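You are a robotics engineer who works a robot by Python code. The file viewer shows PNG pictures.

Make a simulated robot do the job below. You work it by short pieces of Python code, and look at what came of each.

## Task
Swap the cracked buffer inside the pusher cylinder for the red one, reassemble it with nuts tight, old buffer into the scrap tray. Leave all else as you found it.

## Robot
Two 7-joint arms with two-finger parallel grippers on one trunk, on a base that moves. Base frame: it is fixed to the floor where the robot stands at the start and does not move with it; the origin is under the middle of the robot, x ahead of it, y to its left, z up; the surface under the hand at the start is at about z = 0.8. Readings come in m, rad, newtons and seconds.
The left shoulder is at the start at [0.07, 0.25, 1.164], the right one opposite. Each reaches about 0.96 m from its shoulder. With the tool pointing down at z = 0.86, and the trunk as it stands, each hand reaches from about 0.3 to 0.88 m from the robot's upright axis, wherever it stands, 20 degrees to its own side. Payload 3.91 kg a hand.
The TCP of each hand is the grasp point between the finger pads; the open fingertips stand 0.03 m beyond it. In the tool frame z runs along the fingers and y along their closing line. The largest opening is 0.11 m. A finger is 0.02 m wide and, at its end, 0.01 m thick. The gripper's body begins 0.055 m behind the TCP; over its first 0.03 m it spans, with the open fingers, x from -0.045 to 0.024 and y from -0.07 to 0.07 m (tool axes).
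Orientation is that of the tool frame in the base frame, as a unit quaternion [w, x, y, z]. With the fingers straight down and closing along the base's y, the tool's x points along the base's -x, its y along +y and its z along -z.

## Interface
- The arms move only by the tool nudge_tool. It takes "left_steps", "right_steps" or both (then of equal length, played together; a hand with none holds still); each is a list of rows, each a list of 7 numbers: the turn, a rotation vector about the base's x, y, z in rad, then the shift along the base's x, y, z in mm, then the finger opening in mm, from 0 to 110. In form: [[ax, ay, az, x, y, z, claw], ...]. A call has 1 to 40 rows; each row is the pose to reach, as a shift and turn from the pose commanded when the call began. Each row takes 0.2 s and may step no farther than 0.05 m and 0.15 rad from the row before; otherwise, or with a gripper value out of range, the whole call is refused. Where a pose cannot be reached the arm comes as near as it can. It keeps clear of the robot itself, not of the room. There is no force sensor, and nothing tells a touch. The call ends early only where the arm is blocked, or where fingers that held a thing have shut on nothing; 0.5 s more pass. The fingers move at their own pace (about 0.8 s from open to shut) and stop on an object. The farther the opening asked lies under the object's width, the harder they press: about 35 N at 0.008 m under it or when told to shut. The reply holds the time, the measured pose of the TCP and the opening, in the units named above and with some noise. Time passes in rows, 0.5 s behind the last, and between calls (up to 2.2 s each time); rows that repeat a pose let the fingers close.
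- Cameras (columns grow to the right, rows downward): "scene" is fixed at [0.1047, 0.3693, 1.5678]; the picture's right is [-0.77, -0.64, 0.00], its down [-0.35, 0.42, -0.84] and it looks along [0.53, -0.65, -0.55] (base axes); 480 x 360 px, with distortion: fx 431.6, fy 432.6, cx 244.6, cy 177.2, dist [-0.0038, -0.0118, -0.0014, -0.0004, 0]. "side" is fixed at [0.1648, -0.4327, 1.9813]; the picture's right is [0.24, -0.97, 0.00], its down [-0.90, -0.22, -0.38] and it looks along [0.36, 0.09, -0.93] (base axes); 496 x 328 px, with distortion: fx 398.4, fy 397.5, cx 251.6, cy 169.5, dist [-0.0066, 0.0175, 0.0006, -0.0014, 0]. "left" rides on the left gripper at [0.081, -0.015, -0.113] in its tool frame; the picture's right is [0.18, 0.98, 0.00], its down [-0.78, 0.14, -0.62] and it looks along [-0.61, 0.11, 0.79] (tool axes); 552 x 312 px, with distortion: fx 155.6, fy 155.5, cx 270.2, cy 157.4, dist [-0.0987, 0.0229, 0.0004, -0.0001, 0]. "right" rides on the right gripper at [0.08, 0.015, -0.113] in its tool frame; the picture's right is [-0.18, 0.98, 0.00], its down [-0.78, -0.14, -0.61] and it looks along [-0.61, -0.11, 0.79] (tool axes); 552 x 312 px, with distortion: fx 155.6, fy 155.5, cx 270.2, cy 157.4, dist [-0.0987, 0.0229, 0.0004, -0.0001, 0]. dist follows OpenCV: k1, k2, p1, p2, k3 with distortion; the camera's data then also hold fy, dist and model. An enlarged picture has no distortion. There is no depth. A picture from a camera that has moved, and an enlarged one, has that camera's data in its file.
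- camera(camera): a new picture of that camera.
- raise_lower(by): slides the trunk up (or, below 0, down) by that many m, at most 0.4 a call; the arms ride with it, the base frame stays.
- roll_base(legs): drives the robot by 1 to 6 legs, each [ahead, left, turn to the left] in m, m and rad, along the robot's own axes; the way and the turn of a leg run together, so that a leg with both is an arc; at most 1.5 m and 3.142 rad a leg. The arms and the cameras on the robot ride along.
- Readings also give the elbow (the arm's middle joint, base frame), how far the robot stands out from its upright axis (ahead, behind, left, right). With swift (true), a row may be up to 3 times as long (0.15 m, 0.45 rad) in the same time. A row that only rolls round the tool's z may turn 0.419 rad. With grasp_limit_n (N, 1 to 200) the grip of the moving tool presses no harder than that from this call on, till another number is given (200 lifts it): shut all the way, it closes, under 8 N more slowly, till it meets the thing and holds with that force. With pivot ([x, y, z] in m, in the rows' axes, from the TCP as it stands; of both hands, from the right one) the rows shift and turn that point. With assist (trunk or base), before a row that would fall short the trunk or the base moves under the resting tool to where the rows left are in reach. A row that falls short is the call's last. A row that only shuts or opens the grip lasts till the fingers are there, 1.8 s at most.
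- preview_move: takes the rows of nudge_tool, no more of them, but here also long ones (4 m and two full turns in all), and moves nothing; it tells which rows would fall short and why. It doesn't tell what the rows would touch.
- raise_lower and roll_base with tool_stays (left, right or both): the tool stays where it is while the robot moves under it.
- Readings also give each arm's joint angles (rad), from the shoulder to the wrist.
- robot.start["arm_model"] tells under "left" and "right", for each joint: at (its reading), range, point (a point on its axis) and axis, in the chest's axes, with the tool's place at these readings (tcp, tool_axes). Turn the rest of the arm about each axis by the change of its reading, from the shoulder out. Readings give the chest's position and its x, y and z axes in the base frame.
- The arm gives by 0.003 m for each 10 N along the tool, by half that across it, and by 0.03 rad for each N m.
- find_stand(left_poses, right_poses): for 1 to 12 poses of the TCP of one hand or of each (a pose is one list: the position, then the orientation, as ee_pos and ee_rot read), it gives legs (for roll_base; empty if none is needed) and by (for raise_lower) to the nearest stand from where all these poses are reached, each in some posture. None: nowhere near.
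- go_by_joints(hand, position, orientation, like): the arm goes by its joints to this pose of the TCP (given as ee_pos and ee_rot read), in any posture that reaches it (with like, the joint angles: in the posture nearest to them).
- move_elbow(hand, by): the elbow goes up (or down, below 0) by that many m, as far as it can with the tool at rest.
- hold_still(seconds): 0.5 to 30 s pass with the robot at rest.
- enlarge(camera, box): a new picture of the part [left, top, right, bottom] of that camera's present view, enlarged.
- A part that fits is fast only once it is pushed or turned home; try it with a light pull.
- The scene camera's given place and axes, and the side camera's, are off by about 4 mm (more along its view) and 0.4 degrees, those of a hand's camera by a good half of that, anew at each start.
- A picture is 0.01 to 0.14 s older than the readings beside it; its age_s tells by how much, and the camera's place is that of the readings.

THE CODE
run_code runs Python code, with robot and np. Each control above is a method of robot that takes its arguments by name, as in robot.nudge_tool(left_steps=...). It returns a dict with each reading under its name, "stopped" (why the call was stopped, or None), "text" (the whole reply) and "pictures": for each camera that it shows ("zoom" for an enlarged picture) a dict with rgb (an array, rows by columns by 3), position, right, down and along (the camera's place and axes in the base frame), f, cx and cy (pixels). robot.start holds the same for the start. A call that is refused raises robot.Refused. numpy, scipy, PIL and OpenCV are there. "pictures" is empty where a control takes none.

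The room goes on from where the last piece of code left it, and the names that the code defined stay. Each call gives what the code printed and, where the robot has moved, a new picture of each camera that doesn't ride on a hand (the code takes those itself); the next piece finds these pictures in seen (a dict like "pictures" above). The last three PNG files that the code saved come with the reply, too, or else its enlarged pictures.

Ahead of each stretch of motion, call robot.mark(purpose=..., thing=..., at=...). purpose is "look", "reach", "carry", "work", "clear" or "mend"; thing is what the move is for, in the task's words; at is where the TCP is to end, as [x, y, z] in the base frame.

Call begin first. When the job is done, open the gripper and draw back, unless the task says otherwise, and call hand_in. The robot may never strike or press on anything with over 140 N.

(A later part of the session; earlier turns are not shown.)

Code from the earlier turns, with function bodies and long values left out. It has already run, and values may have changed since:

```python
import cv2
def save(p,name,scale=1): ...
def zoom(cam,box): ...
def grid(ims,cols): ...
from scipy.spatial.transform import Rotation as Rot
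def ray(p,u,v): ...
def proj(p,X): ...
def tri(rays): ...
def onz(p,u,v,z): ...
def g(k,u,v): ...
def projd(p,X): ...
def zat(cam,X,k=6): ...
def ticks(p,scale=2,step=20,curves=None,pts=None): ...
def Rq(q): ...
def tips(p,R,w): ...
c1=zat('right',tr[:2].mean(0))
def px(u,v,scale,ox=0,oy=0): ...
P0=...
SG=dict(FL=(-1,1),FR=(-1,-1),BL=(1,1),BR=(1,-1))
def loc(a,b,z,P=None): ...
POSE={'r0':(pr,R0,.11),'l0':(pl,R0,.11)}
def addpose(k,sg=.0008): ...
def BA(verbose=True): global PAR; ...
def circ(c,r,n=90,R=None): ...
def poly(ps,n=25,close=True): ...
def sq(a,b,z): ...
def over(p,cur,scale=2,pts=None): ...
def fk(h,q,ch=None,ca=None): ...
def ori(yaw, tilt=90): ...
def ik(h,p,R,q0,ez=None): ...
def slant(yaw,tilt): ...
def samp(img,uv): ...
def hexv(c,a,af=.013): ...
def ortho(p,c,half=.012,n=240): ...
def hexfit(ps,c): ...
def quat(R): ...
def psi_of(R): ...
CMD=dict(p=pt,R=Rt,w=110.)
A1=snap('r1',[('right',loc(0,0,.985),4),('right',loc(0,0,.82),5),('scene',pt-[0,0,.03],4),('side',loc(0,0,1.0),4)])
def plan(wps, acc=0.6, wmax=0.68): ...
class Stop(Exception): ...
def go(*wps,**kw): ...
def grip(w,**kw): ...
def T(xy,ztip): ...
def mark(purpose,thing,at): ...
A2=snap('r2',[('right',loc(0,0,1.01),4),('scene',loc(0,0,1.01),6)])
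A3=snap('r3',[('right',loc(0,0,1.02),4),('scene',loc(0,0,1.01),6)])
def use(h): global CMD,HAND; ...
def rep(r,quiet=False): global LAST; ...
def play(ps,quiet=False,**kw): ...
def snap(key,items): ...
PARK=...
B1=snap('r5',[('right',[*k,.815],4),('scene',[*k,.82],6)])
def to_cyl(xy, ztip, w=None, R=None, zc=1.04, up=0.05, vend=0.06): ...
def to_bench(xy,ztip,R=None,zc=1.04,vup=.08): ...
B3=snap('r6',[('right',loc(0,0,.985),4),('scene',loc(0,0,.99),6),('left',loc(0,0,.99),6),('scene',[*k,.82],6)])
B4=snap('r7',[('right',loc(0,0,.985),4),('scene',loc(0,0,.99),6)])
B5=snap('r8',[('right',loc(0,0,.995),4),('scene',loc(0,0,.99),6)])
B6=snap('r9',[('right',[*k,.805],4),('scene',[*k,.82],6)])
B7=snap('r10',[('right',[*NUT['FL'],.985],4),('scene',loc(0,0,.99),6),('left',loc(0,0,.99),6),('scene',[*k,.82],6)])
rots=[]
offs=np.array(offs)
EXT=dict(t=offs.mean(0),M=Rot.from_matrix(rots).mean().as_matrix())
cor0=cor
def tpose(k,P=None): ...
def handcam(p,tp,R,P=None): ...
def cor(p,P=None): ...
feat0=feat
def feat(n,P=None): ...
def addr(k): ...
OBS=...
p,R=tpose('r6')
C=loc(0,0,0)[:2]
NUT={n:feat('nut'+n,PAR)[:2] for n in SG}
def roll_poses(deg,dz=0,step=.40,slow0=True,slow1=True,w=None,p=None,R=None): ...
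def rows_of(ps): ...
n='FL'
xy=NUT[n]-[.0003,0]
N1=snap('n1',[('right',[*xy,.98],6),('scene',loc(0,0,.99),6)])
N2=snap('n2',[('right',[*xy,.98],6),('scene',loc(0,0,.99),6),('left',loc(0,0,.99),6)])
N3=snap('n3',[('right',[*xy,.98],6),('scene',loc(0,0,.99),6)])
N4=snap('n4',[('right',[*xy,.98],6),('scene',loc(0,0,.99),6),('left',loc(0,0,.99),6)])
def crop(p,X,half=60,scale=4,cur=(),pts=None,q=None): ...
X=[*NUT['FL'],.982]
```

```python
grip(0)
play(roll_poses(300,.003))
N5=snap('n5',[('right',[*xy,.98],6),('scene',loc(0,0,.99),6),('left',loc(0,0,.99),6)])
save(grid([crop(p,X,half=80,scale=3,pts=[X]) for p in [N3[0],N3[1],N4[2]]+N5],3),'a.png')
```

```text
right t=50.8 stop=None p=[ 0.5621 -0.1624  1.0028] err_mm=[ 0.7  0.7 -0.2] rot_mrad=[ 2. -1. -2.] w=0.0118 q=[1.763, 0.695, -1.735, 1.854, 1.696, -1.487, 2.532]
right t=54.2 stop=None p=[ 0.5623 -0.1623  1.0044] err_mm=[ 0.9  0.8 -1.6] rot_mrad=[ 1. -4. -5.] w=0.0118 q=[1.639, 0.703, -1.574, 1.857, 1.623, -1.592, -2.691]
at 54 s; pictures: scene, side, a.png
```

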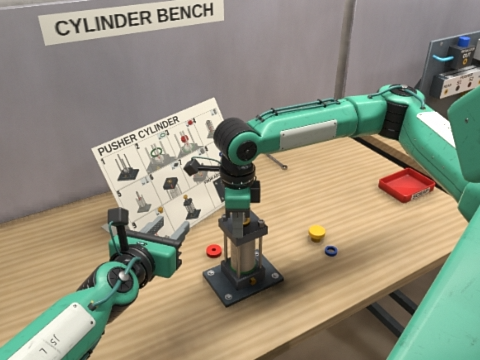

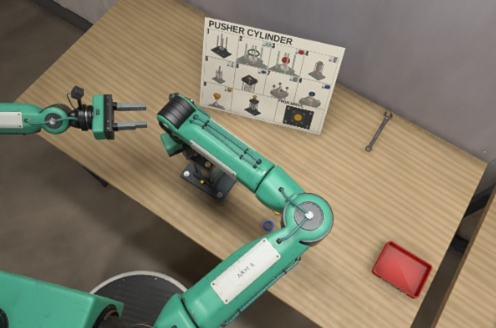

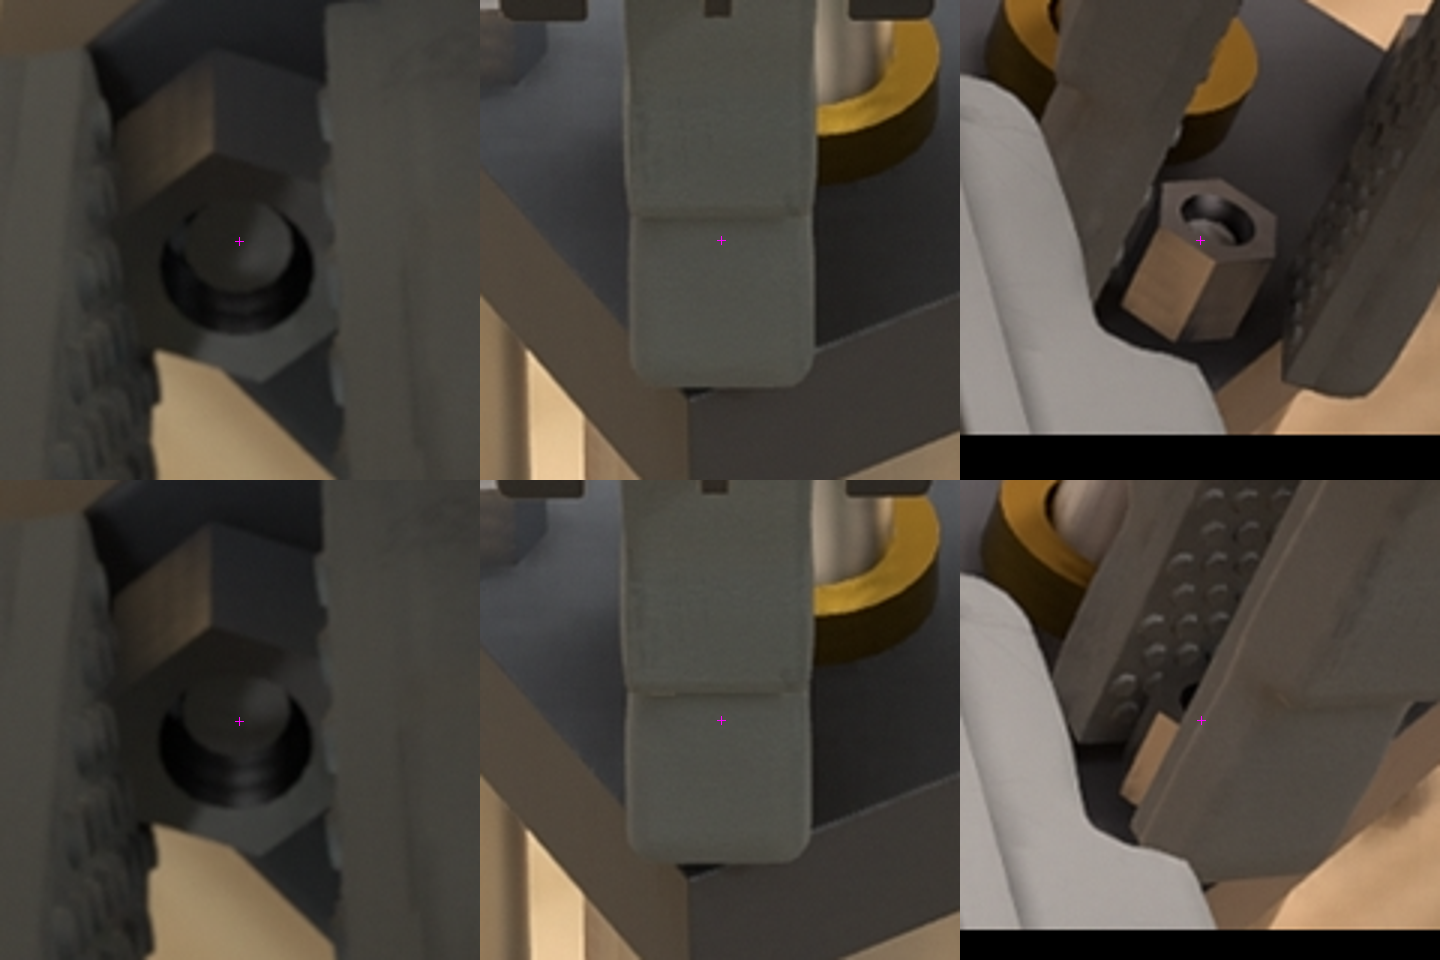

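```python
def shift(pa,pb,X,hw=45,hh=45,m=25):
    u,v=proj(cor(pa),X).round().astype(int); u2,v2=proj(cor(pb),X).round().astype(int); fr=(proj(cor(pb),X)-[u2,v2])-(proj(cor(pa),X)-[u,v])
    A=np.pad(pa['rgb'],((100,100),(100,100),(0,0)),mode='edge'); B=np.pad(pb['rgb'],((100,100),(100,100),(0,0)),mode='edge')
    t=A[v-hh+100:v+hh+100,u-hw+100:u+hw+100]; s=B[v2-hh-m+100:v2+hh+m+100,u2-hw-m+100:u2+hw+m+100]
    r=cv2.matchTemplate(s,t,cv2.TM_CCOEFF_NORMED); j,i=np.unravel_index(r[1:-1,1:-1].argmax(),(2*m-1,2*m-1)); j+=1;i+=1
    f=lambda a,b,c:.5*(a-c)/(a-2*b+c)
    return np.array([i-m+f(*r[j,i-1:i+2]),j-m+f(*r[j-1:j+2,i])])-fr,r.max()
def bodypt(xy,z): return T(xy,z)+ori(220.5)@np.array([0,-.068,-.075])
print(shift(N3[1],N5[1],bodypt(xy,.973)))
def stroke_out(xy,i):
    z=.972+.00104*i
    play([(CMD['p'],CMD['R'],21)]+roll_poses(-300,z+.03-CMD['p'][2],w=21),quiet=True)
    play([(CMD['p'],CMD['R'],0)]+roll_poses(300,.003,w=0))
prev=N5; ims=[]
for i in range(2,5):
    stroke_out(xy,i)
    cur=snap('n6',[('right',[*xy,.98],6),('scene',loc(0,0,.99),6)]); sh,sc=shift(prev[1],cur[1],bodypt(xy,.973+.001*i)); print(i,sh,sc)
    ims+=[crop(p,X,half=80,scale=3,pts=[X]) for p in cur]; prev=cur
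    if sc<.9 or not(-3.8<sh[1]<-1.2): break
save(grid(ims,2),'a.png')
```

```text
(array([-1.0129, -0.8657]), np.float32(0.9783237))
right t=62.0 stop=None p=[ 0.5625 -0.1633  1.0053] err_mm=[ 1.1 -0.2 -1.8] rot_mrad=[-2. -7.  2.] w=0.012 q=[1.637, 0.702, -1.569, 1.859, 1.621, -1.597, -2.693]
2 [ 0.4324 -1.0008] 0.97087824
at 62 s; pictures: scene, side, a.png
```

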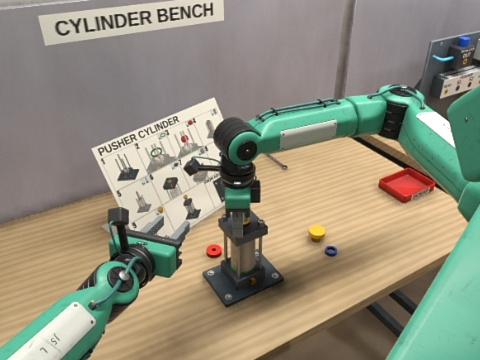

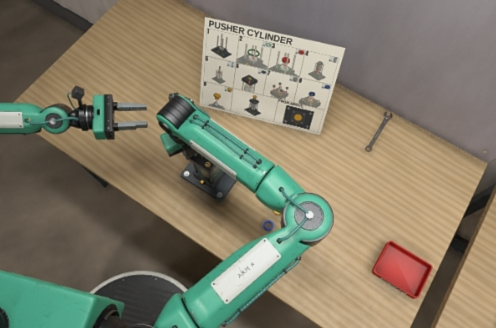

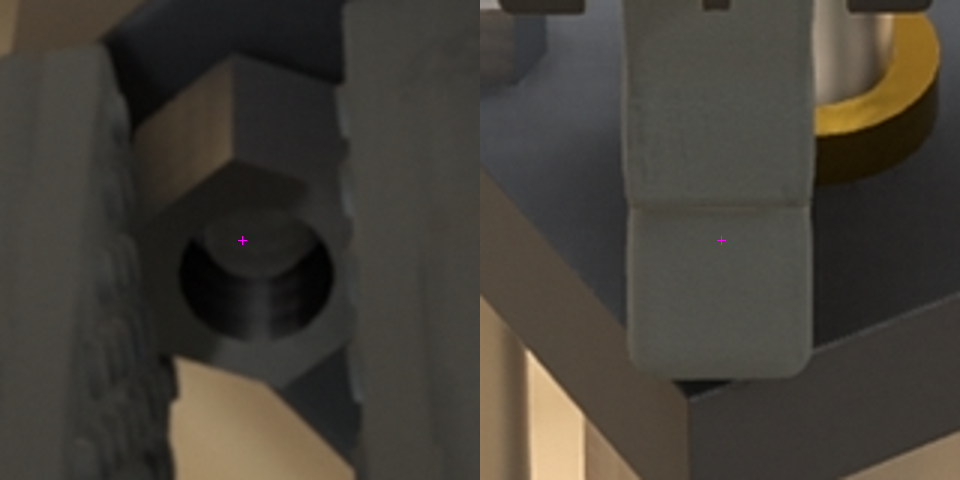

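```python
def fingpt(xy,z): return T(xy,z)+ori(220.5)@np.array([0,-.02,.002])
def zerr(p): return ((LAST['right_ee_pos'][2]+(p['position']-CMD['R']@EXT['t'])[2])/2-CMD['p'][2])*1000
print(shift(N3[1],N5[1],fingpt(xy,.973),28,20),shift(N5[1],cur[1],fingpt(xy,.974),28,20),zerr(cur[0]))
ims=[]
for i in range(3,7):
    stroke_out(xy,i)
    cur=snap('n6',[('right',[*xy,.98],6),('scene',loc(0,0,.99),6)]); sh,sc=shift(prev[1],cur[1],fingpt(xy,.973+.001*i),28,20); print(i,sh,sc,zerr(cur[0]))
    ims+=[crop(p,X,half=80,scale=3,pts=[X]) for p in cur]; prev=cur
    if sh[1]<-4 or zerr(cur[0])>-.7: break
save(grid(ims,4),'a.png')
```

```text
(array([-0.8002, -1.2935]), np.float32(0.87546825)) (array([ 0.2585, -1.4347]), np.float32(0.8036)) -1.7872784474155523
right t=69.9 stop=None p=[ 0.5628 -0.1634  1.0048] err_mm=[ 1.4 -0.3 -3.3] rot_mrad=[-1. -3. -0.] w=0.012 q=[1.656, 0.702, -1.587, 1.855, 1.637, -1.588, -2.693]
3 [ 0.5716 -2.0512] 0.8011057 -2.377278447415865
right t=77.5 stop=None p=[ 0.5613 -0.1631  1.0096] err_mm=[-0.1  0.   0.4] rot_mrad=[ 5. -2.  4.] w=0.0119 q=[1.649, 0.702, -1.573, 1.852, 1.637, -1.595, -2.702]
4 [-1.0641 -5.934 ] 0.85862327 0.18272155258425293
at 77 s; pictures: scene, side, a.png
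```

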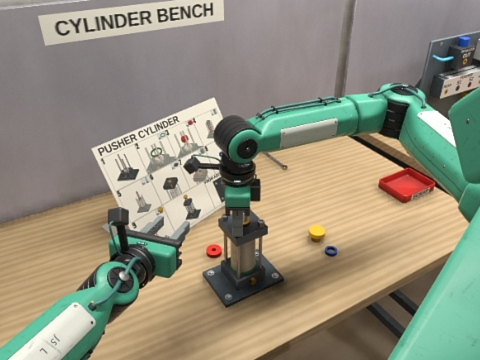

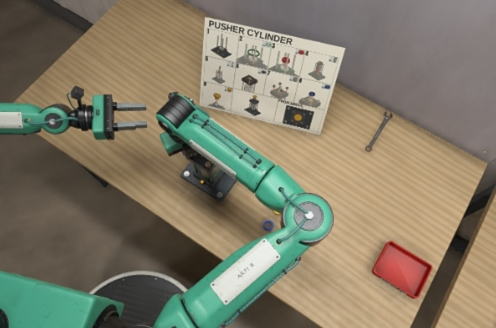

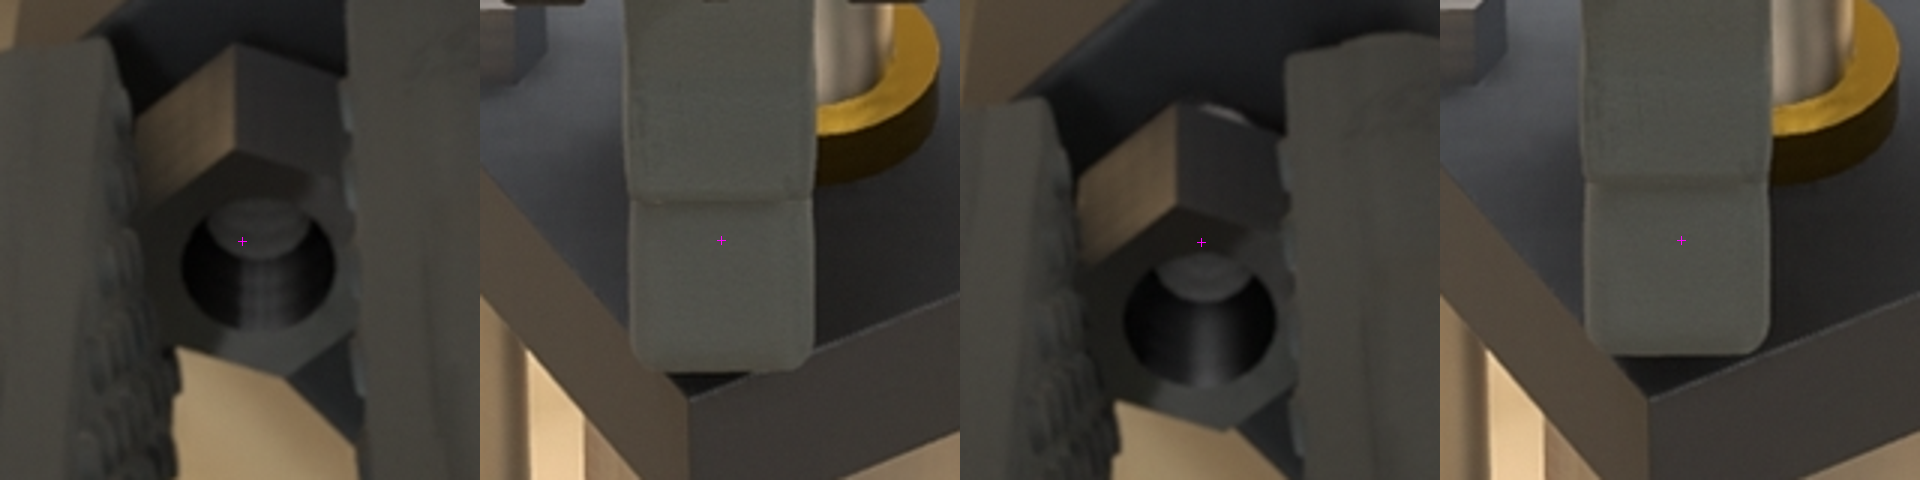

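```python
k=PARK['FL']; mark('carry','first nut',T(k,.8015))
go(dict(p=T(xy,.988),v=.025))
cur=snap('n7',[('right',[*xy,.985],6),('left',loc(0,0,.99),6)]); e=zerr(cur[0]); print(e)
ims=[crop(p,X,half=80,scale=3,pts=[X]) for p in cur]
if e>-1.5:
    to_bench(k,.8018,R=ori(70.5),zc=1.025)
    cur=snap('n8',[('right',[*k,.81],6),('scene',[*k,.81],6)]); print(zerr(cur[0]))
    ims+=[crop(p,[*k,.81],half=80,scale=3,cur=[poly(hexv([*k,z],np.radians(160.5)))for z in(.8,.812)]) for p in cur]
save(grid(ims,2),'a.png')
```

```text
right t=78.3 stop=None p=[ 0.5627 -0.1636  1.019 ] err_mm=[ 1.3 -0.5  1. ] rot_mrad=[2. 5. 2.] w=0.0119 q=[1.66, 0.7, -1.564, 1.847, 1.655, -1.613, -2.7]
0.1927215525840964
right t=84.2 stop=None p=[ 0.4582 -0.3218  0.8316] err_mm=[-1.8  0.5 -0.2] rot_mrad=[2. 1. 2.] w=0.0119 q=[1.457, 1.152, -1.841, 2.11, 1.33, -1.276, -0.232]
0.6927215525841524
at 84 s; pictures: scene, side, a.png
```

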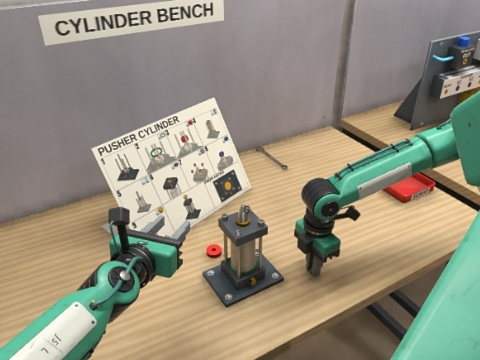

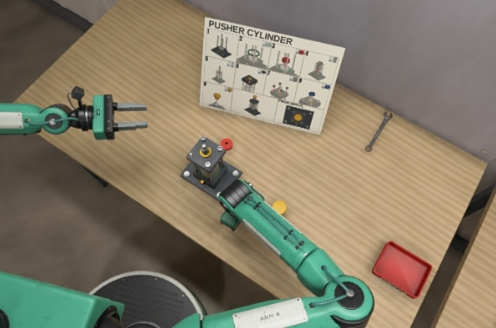

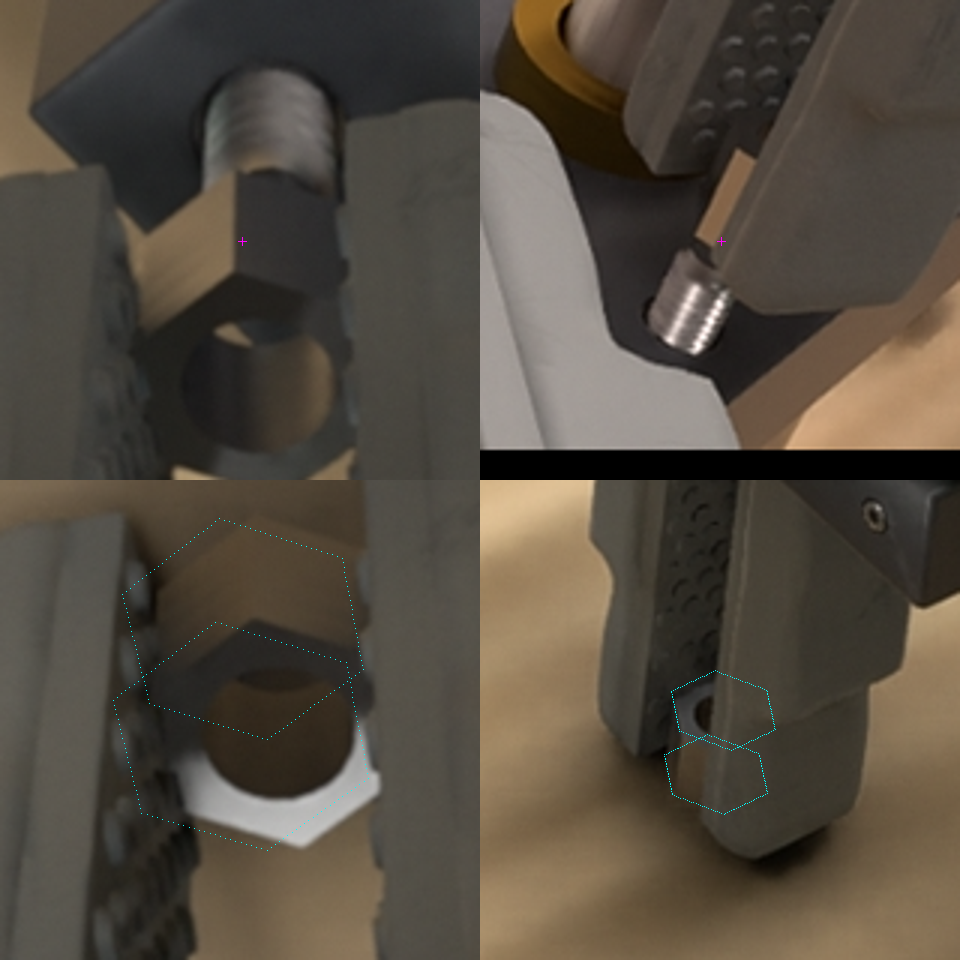

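```python
mark('clear','first nut',T(k,.85)); grip(22)
n='BR'; xy=NUT[n]-[.0003,0]; X=[*NUT[n],.982]
mark('reach','second nut',T(xy,.972))
to_cyl(xy,.972,R=ori(-79.5),zc=1.03,vend=.05)
cur=snap('n9',[('right',X,6),('scene',loc(0,0,.99),6),('left',loc(0,0,.99),6),('scene',[*k,.81],6)])
save(grid([crop(p,X,half=80,scale=3,pts=[X]) for p in cur[:3]]+[crop(cur[3],[*k,.81],half=80,scale=3,cur=[poly(hexv([*k,z],np.radians(160.5)))for z in(.8,.812)])],2),'a.png')
print(LAST['text'].split('\n')[11]); print(robot.preview_move(right_steps=rows_of(roll_poses(300,.001)))['text'])
```

```text
right t=84.8 stop=None p=[ 0.4583 -0.3228  0.8322] err_mm=[-1.7 -0.5  0.4] rot_mrad=[2. 1. 2.] w=0.0219 q=[1.456, 1.154, -1.841, 2.11, 1.328, -1.274, -0.232]
right t=91.1 stop=None p=[ 0.5951 -0.2393  1.0008] err_mm=[-1.5 -2.1 -1.2] rot_mrad=[0. 0. 4.] w=0.0219 q=[1.742, 0.808, -1.723, 1.765, 1.677, -1.518, 2.33]
right joints allow a turn about the tool's z of: [0.698, -5.236]
every row is in reach
at 91 s; pictures: scene, side, a.png
```

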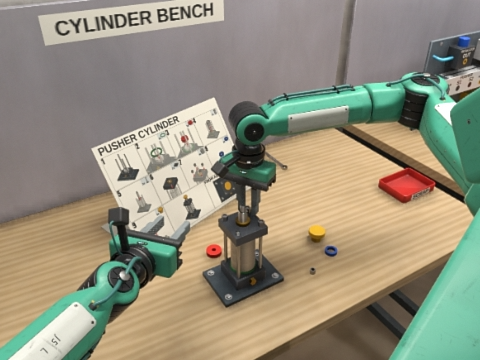

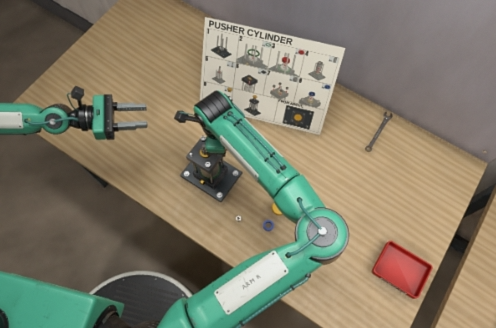

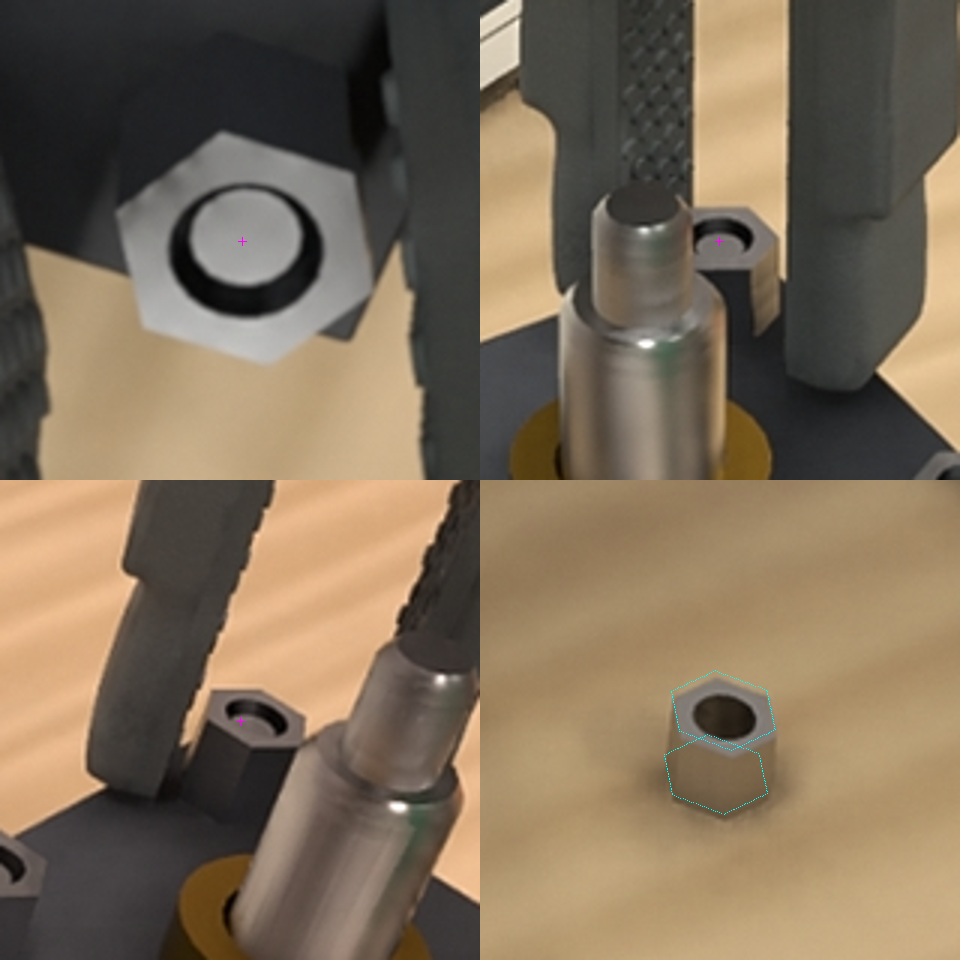

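```python
def unscrew(n,name):
    xy=NUT[n]-[.0003,0]; X=[*NUT[n],.982]; ims=[]
    grip(0); assert .0105<LAST['right_gripper_width']<.0135
    mark('work',name,T(xy,.979))
    a=roll_poses(30,.0001,step=.2,slow1=False); play(a+roll_poses(270,.00094,slow0=False,p=a[-1][0],R=a[-1][1]))
    for i in range(1,5):
        z=.972+.00104*i
        play([(CMD['p'],CMD['R'],21)]+roll_poses(-300,z+.03-CMD['p'][2],w=21),quiet=True)
        play([(CMD['p'],CMD['R'],0)]+roll_poses(300,.003 if i==4 else .00104,w=0)); assert .0105<LAST['right_gripper_width']<.0135
    cur=snap('n6',[('right',X,6)]); e=zerr(cur[0]); print('zerr',e); ims+=[crop(cur[0],X,half=80,scale=3)]
    k=PARK[n]
    if e>-1.5:
        mark('carry',name,T(k,.8018)); go(dict(p=T(xy,.986),v=.025))
        cur=snap('n7',[('right',X,6)]); e=zerr(cur[0]); print('zerr',e); ims+=[crop(cur[0],X,half=80,scale=3)]
        if e>-2:
            to_bench(k,.8018,R=ori(70.5),zc=1.025)
            cur=snap('n8',[('right',[*k,.81],6),('scene',[*k,.81],6)]); print(zerr(cur[0]))
            ims+=[crop(p,[*k,.81],half=80,scale=3,cur=[poly(hexv([*k,z],np.radians(160.5)))for z in(.8,.812)]) for p in cur]
    save(grid(ims,4),'a.png')
unscrew('BR','second nut')
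```

```text
right t=91.7 stop=None p=[ 0.5978 -0.2385  1.0013] err_mm=[ 1.2 -1.3 -0.7] rot_mrad=[ 2. -1.  1.] w=0.0121 q=[1.742, 0.806, -1.721, 1.759, 1.677, -1.518, 2.328]
right t=95.3 stop=None p=[ 0.5971 -0.2372  1.0037] err_mm=[ 0.5 -0.   0.7] rot_mrad=[-3.  1. -0.] w=0.0121 q=[1.641, 0.808, -1.585, 1.756, 1.621, -1.599, -2.902]
right t=102.9 stop=None p=[ 0.5976 -0.2365  1.003 ] err_mm=[ 1.   0.7 -1.1] rot_mrad=[ 3. -3. -3.] w=0.0121 q=[1.641, 0.812, -1.581, 1.761, 1.62, -1.593, -2.897]
right t=110.6 stop=None p=[ 0.5972 -0.2361  1.0041] err_mm=[ 0.6  1.1 -1. ] rot_mrad=[ 0. -6.  4.] w=0.0118 q=[1.667, 0.812, -1.606, 1.763, 1.632, -1.583, -2.901]
right t=118.4 stop=None p=[ 0.5972 -0.2371  1.0054] err_mm=[ 0.6  0.1 -0.8] rot_mrad=[1. 3. 8.] w=0.0119 q=[1.651, 0.808, -1.59, 1.752, 1.632, -1.597, -2.909]
right t=126.2 stop=None p=[ 0.5982 -0.2379  1.0084] err_mm=[ 1.6 -0.7 -0.8] rot_mrad=[ 2. -6.  6.] w=0.0122 q=[1.642, 0.813, -1.571, 1.761, 1.621, -1.604, -2.904]
zerr -0.01727844741572504
right t=127.0 stop=None p=[ 0.5961 -0.2365  1.015 ] err_mm=[-0.5  0.7 -1. ] rot_mrad=[-0. -4.  2.] w=0.0122 q=[1.651, 0.81, -1.566, 1.758, 1.63, -1.618, -2.899]
zerr -0.857278447415899
right t=133.0 stop=None p=[ 0.4946 -0.3328  0.8321] err_mm=[0.7 1.5 0.3] rot_mrad=[2. 1. 2.] w=0.0122 q=[1.429, 1.121, -1.791, 2.0, 1.363, -1.281, -0.318]
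0.8427215525841358
at 133 s; pictures: scene, side, a.png
```

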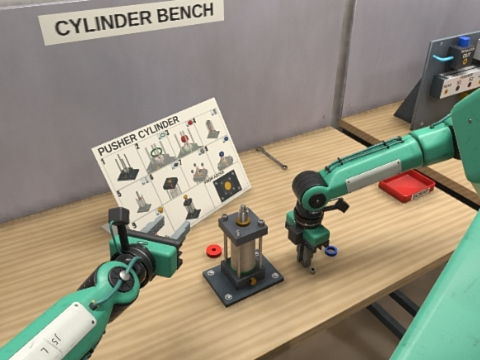

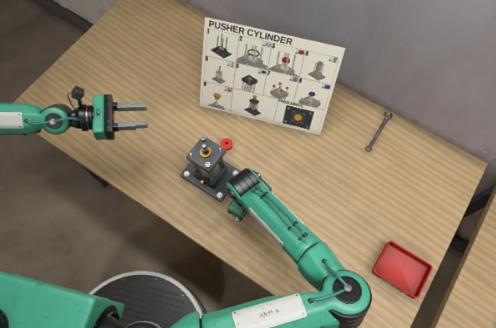

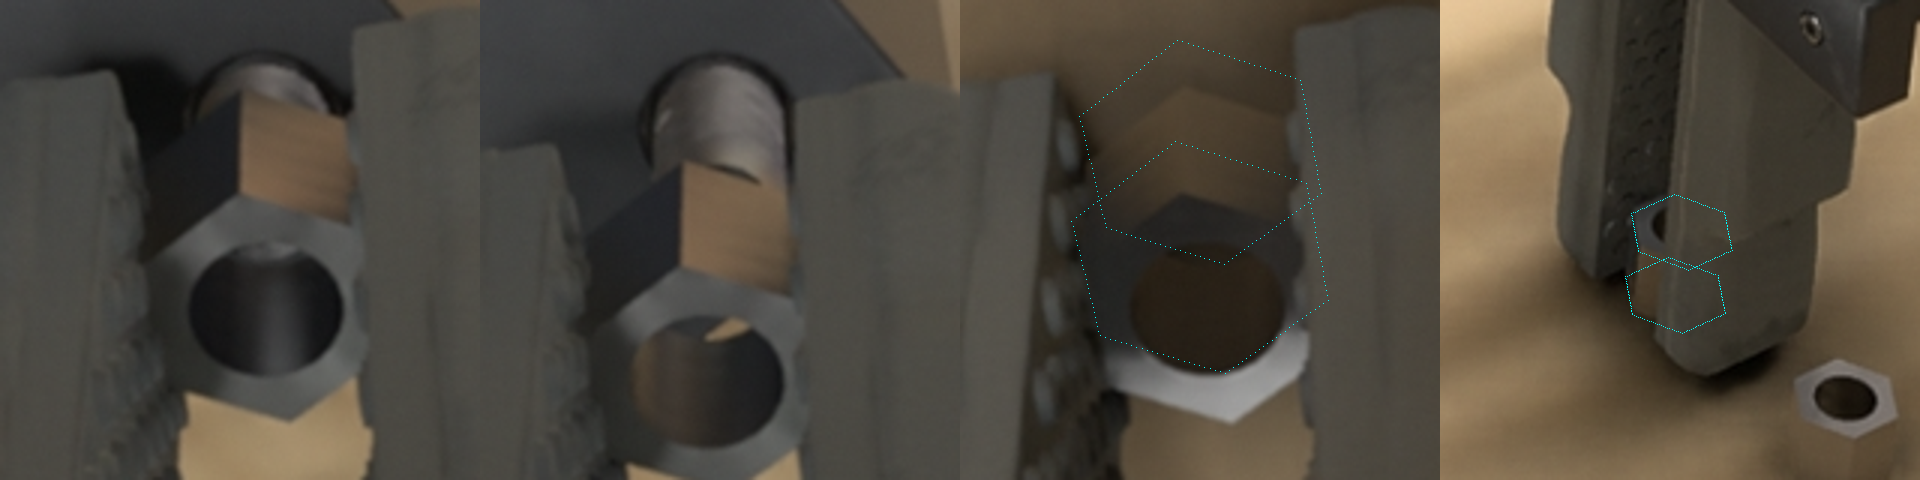

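```python
mark('clear','second nut',T(PARK['BR'],.85)); grip(22)
n='FR'; xy=NUT[n]+[0,.0005]; X=[*NUT[n],.982]
mark('reach','third nut',T(xy,.972))
to_cyl(xy,.972,R=ori(-79.5),zc=1.03,vend=.05)
cur=snap('n9',[('right',X,6),('scene',loc(0,0,.99),6),('scene',[*PARK['BR'],.81],6)])
save(grid([over(p,[],1.2) for p in cur],3),'b.png')
assert np.linalg.norm(np.array(LAST['right_ee_pos'])-CMD['p'])<.0035
unscrew('FR','third nut')
```

```text
right t=133.5 stop=None p=[ 0.4941 -0.3332  0.832 ] err_mm=[0.2 1.1 0.2] rot_mrad=[3. 2. 2.] w=0.0218 q=[1.429, 1.122, -1.791, 2.002, 1.363, -1.281, -0.319]
right t=139.8 stop=None p=[ 0.5408 -0.2181  1.0019] err_mm=[-1.5 -0.8 -0.1] rot_mrad=[1. 7. 1.] w=0.0218 q=[1.747, 0.841, -1.712, 1.937, 1.679, -1.522, 2.471]
right t=140.3 stop=None p=[ 0.5435 -0.2177  1.0037] err_mm=[ 1.2 -0.4  1.7] rot_mrad=[ 4. -1. -1.] w=0.0119 q=[1.747, 0.843, -1.71, 1.939, 1.674, -1.517, 2.471]
right t=143.9 stop=None p=[ 0.5442 -0.2182  1.0033] err_mm=[ 1.9 -0.9  0.3] rot_mrad=[ 2. -6. -0.] w=0.0119 q=[1.653, 0.848, -1.587, 1.941, 1.63, -1.588, -2.756]
right t=151.5 stop=None p=[ 0.5432 -0.2173  1.0028] err_mm=[ 0.9 -0.  -1.3] rot_mrad=[ 1. -2. -0.] w=0.012 q=[1.651, 0.846, -1.592, 1.939, 1.628, -1.585, -2.756]
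right t=159.5 stop=None p=[ 0.5436 -0.2183  1.0045] err_mm=[ 1.3 -1.  -0.6] rot_mrad=[-1. -3.  4.] w=0.0123 q=[1.667, 0.846, -1.602, 1.939, 1.639, -1.583, -2.761]
right t=167.2 stop=None p=[ 0.5425 -0.2178  1.0055] err_mm=[ 0.2 -0.5 -0.7] rot_mrad=[0. 0. 2.] w=0.0119 q=[1.662, 0.846, -1.59, 1.939, 1.639, -1.593, -2.758]
right t=175.0 stop=None p=[ 0.542  -0.2178  1.0074] err_mm=[-0.3 -0.5 -1.8] rot_mrad=[-2. -1.  6.] w=0.0122 q=[1.653, 0.845, -1.574, 1.937, 1.639, -1.606, -2.761]
zerr -1.4672784474156764
right t=175.8 stop=None p=[ 0.5405 -0.2161  1.0142] err_mm=[-1.5  1.7 -1.8] rot_mrad=[-1.  2.  2.] w=0.0122 q=[1.679, 0.846, -1.592, 1.939, 1.656, -1.6, -2.756]
zerr -1.4072784474159494
right t=181.7 stop=None p=[ 0.4253 -0.3112  0.8296] err_mm=[-0.8 -0.9 -2.2] rot_mrad=[0. 3. 7.] w=0.0122 q=[1.431, 1.178, -1.845, 2.206, 1.279, -1.285, -0.157]
-1.5072784474158274
at 182 s; pictures: scene, side, b.png, a.png
```

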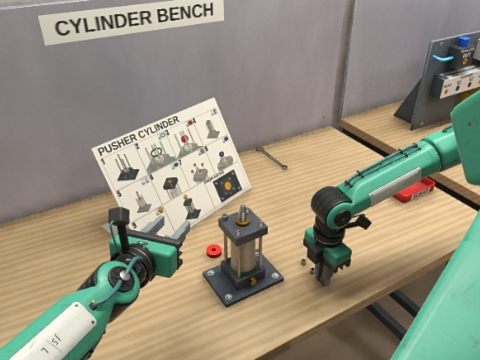

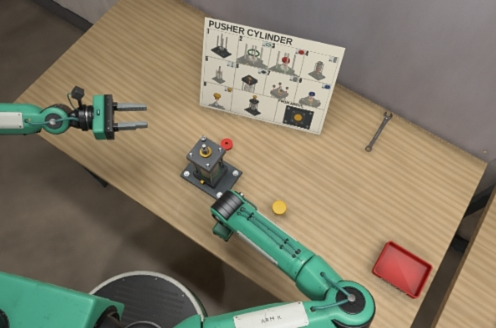

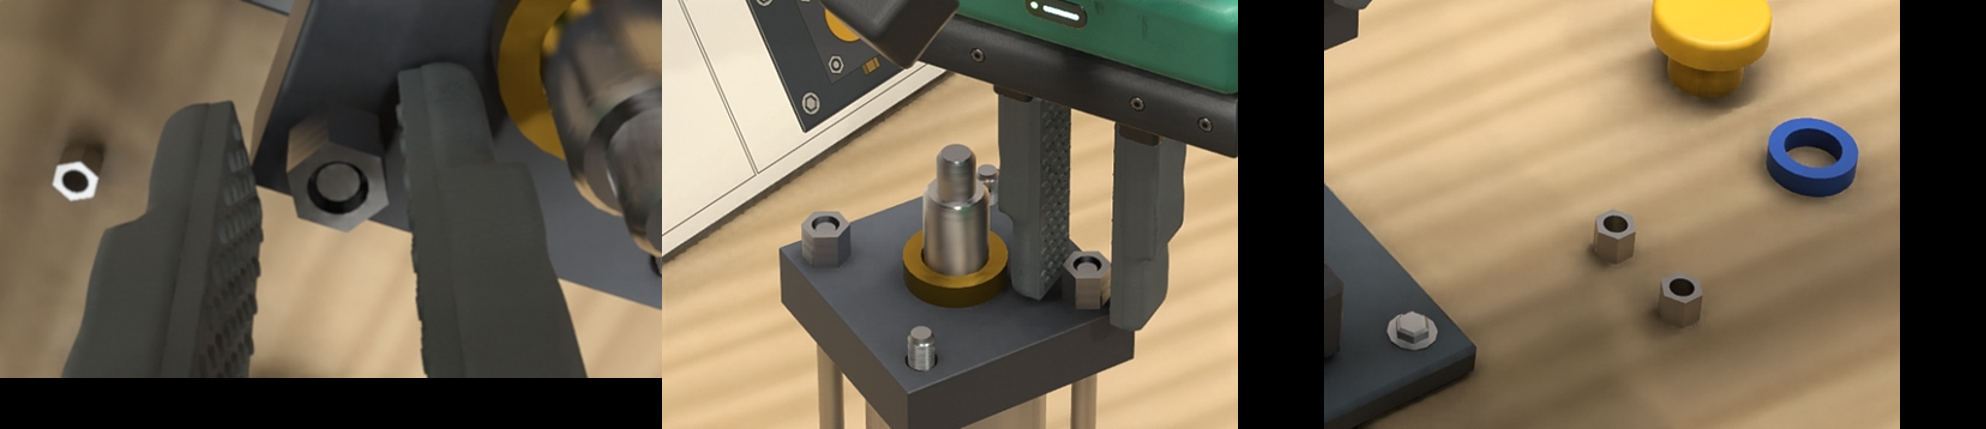

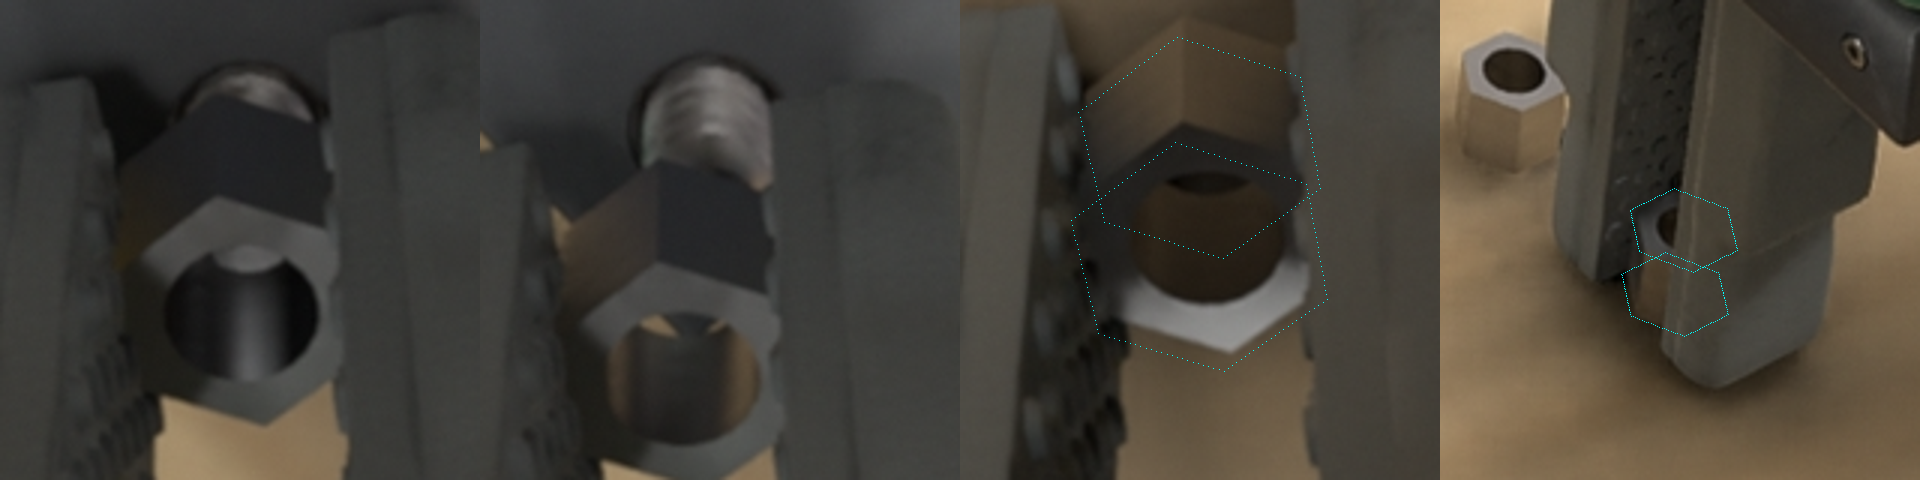

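```python
mark('clear','third nut',T(PARK['FR'],.85)); grip(22)
n='BL'; xy=NUT[n]+[0,.0005]; X=[*NUT[n],.982]
mark('reach','fourth nut',T(xy,.972))
to_cyl(xy,.972,R=ori(-79.5),zc=1.035,vend=.05)
cur=snap('n9',[('right',X,6),('scene',loc(0,0,.99),6),('scene',[*PARK['FL'],.81],6)])
save(grid([over(p,[],1.2) for p in cur],3),'b.png')
assert np.linalg.norm(np.array(LAST['right_ee_pos'])-CMD['p'])<.0035
unscrew('BL','fourth nut')
```

```text
right t=182.2 stop=None p=[ 0.4257 -0.3109  0.8298] err_mm=[-0.4 -0.6 -2. ] rot_mrad=[ 0.  3. -2.] w=0.0221 q=[1.443, 1.175, -1.864, 2.203, 1.279, -1.274, -0.147]
right t=188.7 stop=None p=[ 0.618  -0.1828  1.0019] err_mm=[ 1.7 -0.8 -0.1] rot_mrad=[-3. -3.  1.] w=0.0221 q=[1.747, 0.661, -1.742, 1.669, 1.698, -1.494, 2.379]
right t=189.2 stop=None p=[ 0.6166 -0.1826  0.9998] err_mm=[ 0.3 -0.6 -2.2] rot_mrad=[-3. -0.  1.] w=0.0121 q=[1.747, 0.661, -1.742, 1.67, 1.698, -1.496, 2.379]
right t=192.8 stop=None p=[ 0.6173 -0.1826  1.0025] err_mm=[ 1.  -0.6 -0.5] rot_mrad=[0. 0. 4.] w=0.0121 q=[1.649, 0.672, -1.597, 1.674, 1.628, -1.585, -2.852]
right t=200.9 stop=None p=[ 0.6184 -0.1821  1.0032] err_mm=[ 2.1 -0.1 -0.9] rot_mrad=[ 3. -3.  2.] w=0.012 q=[1.653, 0.672, -1.6, 1.676, 1.63, -1.58, -2.848]
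right t=208.6 stop=None p=[ 0.6163 -0.1816  1.0051] err_mm=[-0.   0.4 -0. ] rot_mrad=[-3. -3.  6.] w=0.0121 q=[1.648, 0.668, -1.59, 1.672, 1.623, -1.592, -2.848]
right t=216.2 stop=None p=[ 0.6178 -0.1822  1.0045] err_mm=[ 1.5 -0.2 -1.7] rot_mrad=[-4. -6.  4.] w=0.0121 q=[1.644, 0.672, -1.588, 1.677, 1.621, -1.588, -2.845]
right t=224.0 stop=None p=[ 0.6174 -0.1813  1.0077] err_mm=[ 1.1  0.7 -1.5] rot_mrad=[-3.  1.  2.] w=0.012 q=[1.651, 0.667, -1.587, 1.669, 1.634, -1.599, -2.85]
zerr -0.8672784474157424
right t=224.8 stop=None p=[ 0.6156 -0.1826  1.0149] err_mm=[-0.4 -0.1 -1.1] rot_mrad=[-1.  2. -0.] w=0.012 q=[1.658, 0.67, -1.58, 1.669, 1.642, -1.609, -2.848]
zerr -1.457278447416055
right t=231.5 stop=None p=[ 0.526  -0.3461  0.8328] err_mm=[-1.9  0.2  1. ] rot_mrad=[0. 3. 2.] w=0.012 q=[1.47, 1.084, -1.81, 1.894, 1.415, -1.276, -0.393]
1.0427215525841138
at 231 s; pictures: scene, side, b.png, a.png
```

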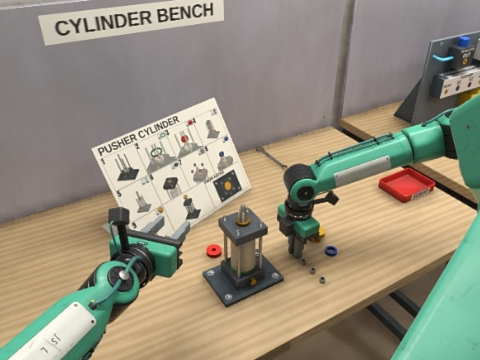

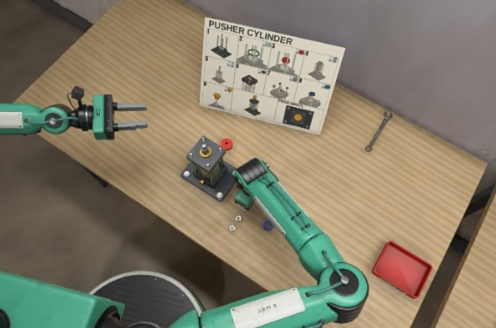

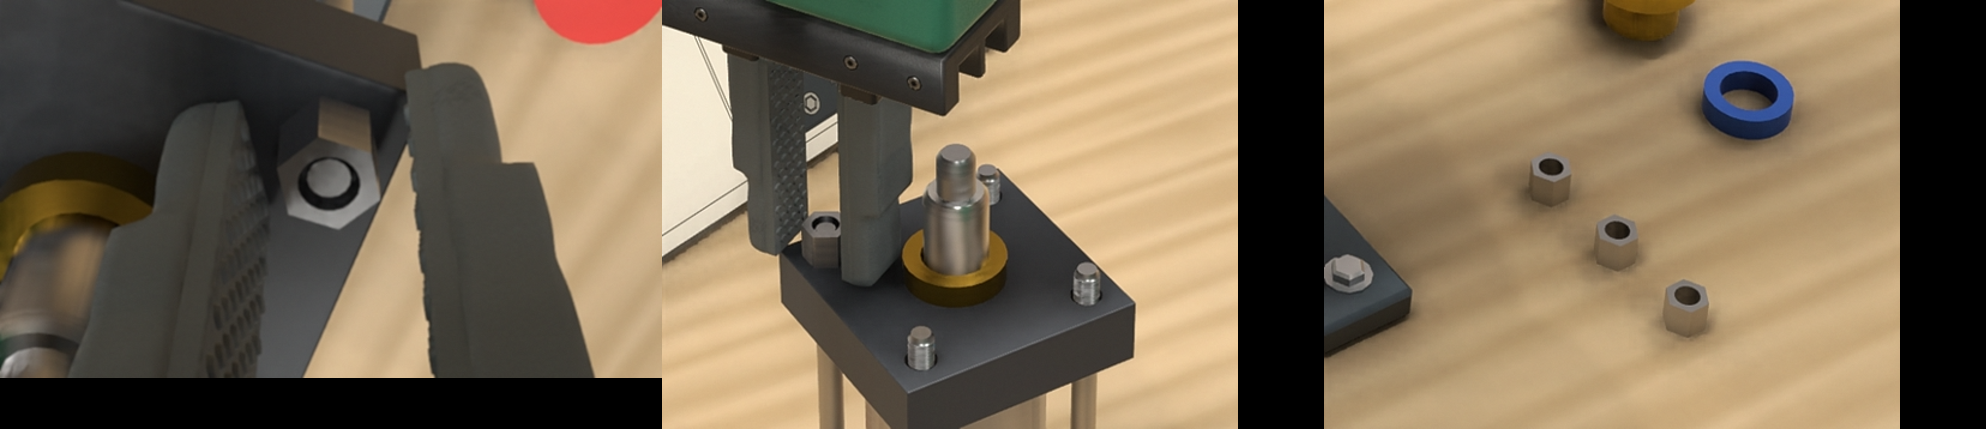

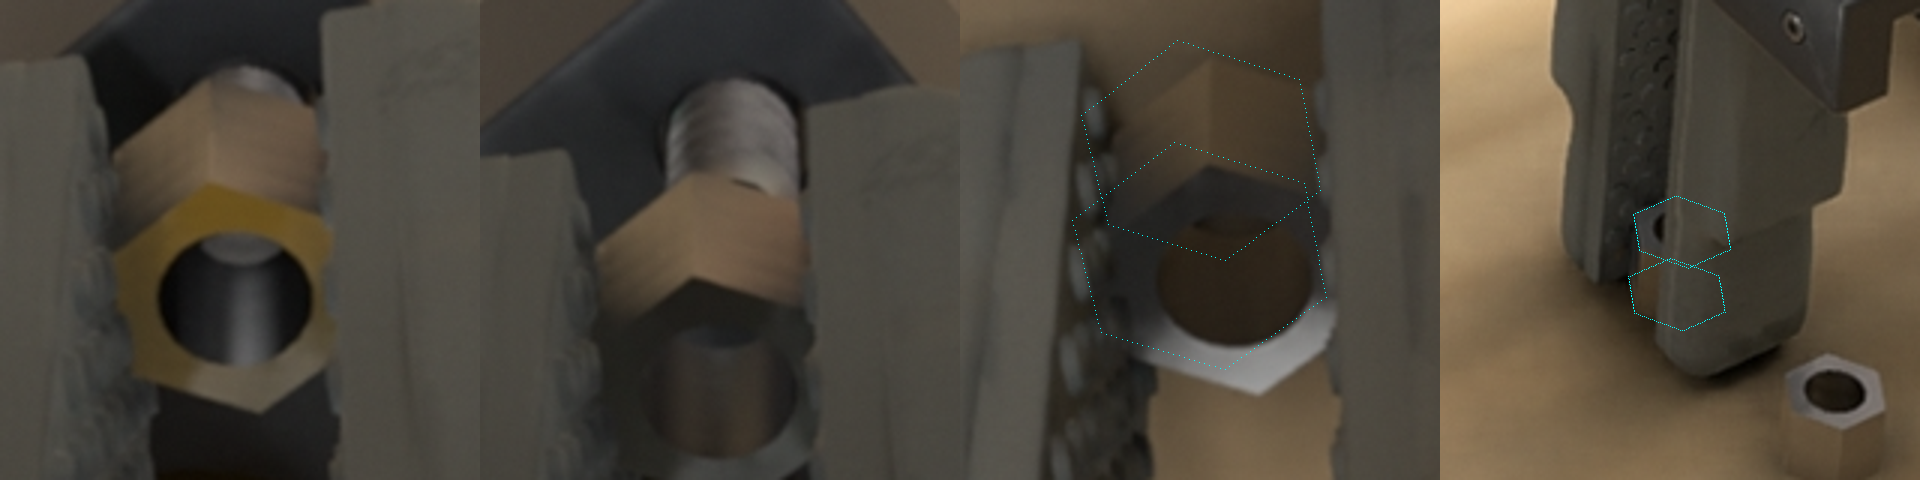

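```python
mark('clear','fourth nut',T(PARK['BL'],.85)); grip(22)
mark('reach','cylinder cap',T(C,.953))
to_cyl(C,.953,w=98,zc=1.035,vend=.09)
K0=snap('k0',[('right',loc(0,0,.97),3),('scene',loc(0,0,.98),6)])
grip(0)
K1=snap('k1',[('right',loc(0,0,.97),3),('scene',loc(0,0,.98),6),('left',loc(0,0,.97),5)])
mark('carry','cylinder cap',T(PARK['cap'],.803))
go(dict(p=T(C,.975),v=.03))
K2=snap('k2',[('right',loc(0,0,.99),3),('scene',loc(0,0,.98),6),('left',loc(0,0,.97),5)])
save(grid([over(p,[],1.5) for p in K1[:2]+K2[:2]],2),'a.png')
```

```text
right t=232.0 stop=None p=[ 0.5265 -0.3461  0.8319] err_mm=[-1.4  0.2  0.1] rot_mrad=[0. 3. 2.] w=0.0222 q=[1.47, 1.082, -1.808, 1.892, 1.417, -1.276, -0.394]
right t=235.6 stop=None p=[ 0.5787 -0.1988  0.984 ] err_mm=[-0.6  1.4  1. ] rot_mrad=[2. 4. 2.] w=0.0974 q=[1.688, 0.757, -1.676, 1.812, 1.648, -1.522, -0.183]
right t=236.6 stop=None p=[ 0.5791 -0.1993  0.9839] err_mm=[-0.2  0.9  0.9] rot_mrad=[0. 3. 2.] w=0.0794 q=[1.688, 0.757, -1.676, 1.812, 1.646, -1.525, -0.183]
right t=237.7 stop=None p=[ 0.5784 -0.1988  1.0045] err_mm=[-0.9  1.4 -0.5] rot_mrad=[-3.  0.  2.] w=0.0794 q=[1.71, 0.756, -1.656, 1.81, 1.667, -1.557, -0.182]
at 238 s; pictures: scene, side, a.png
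```

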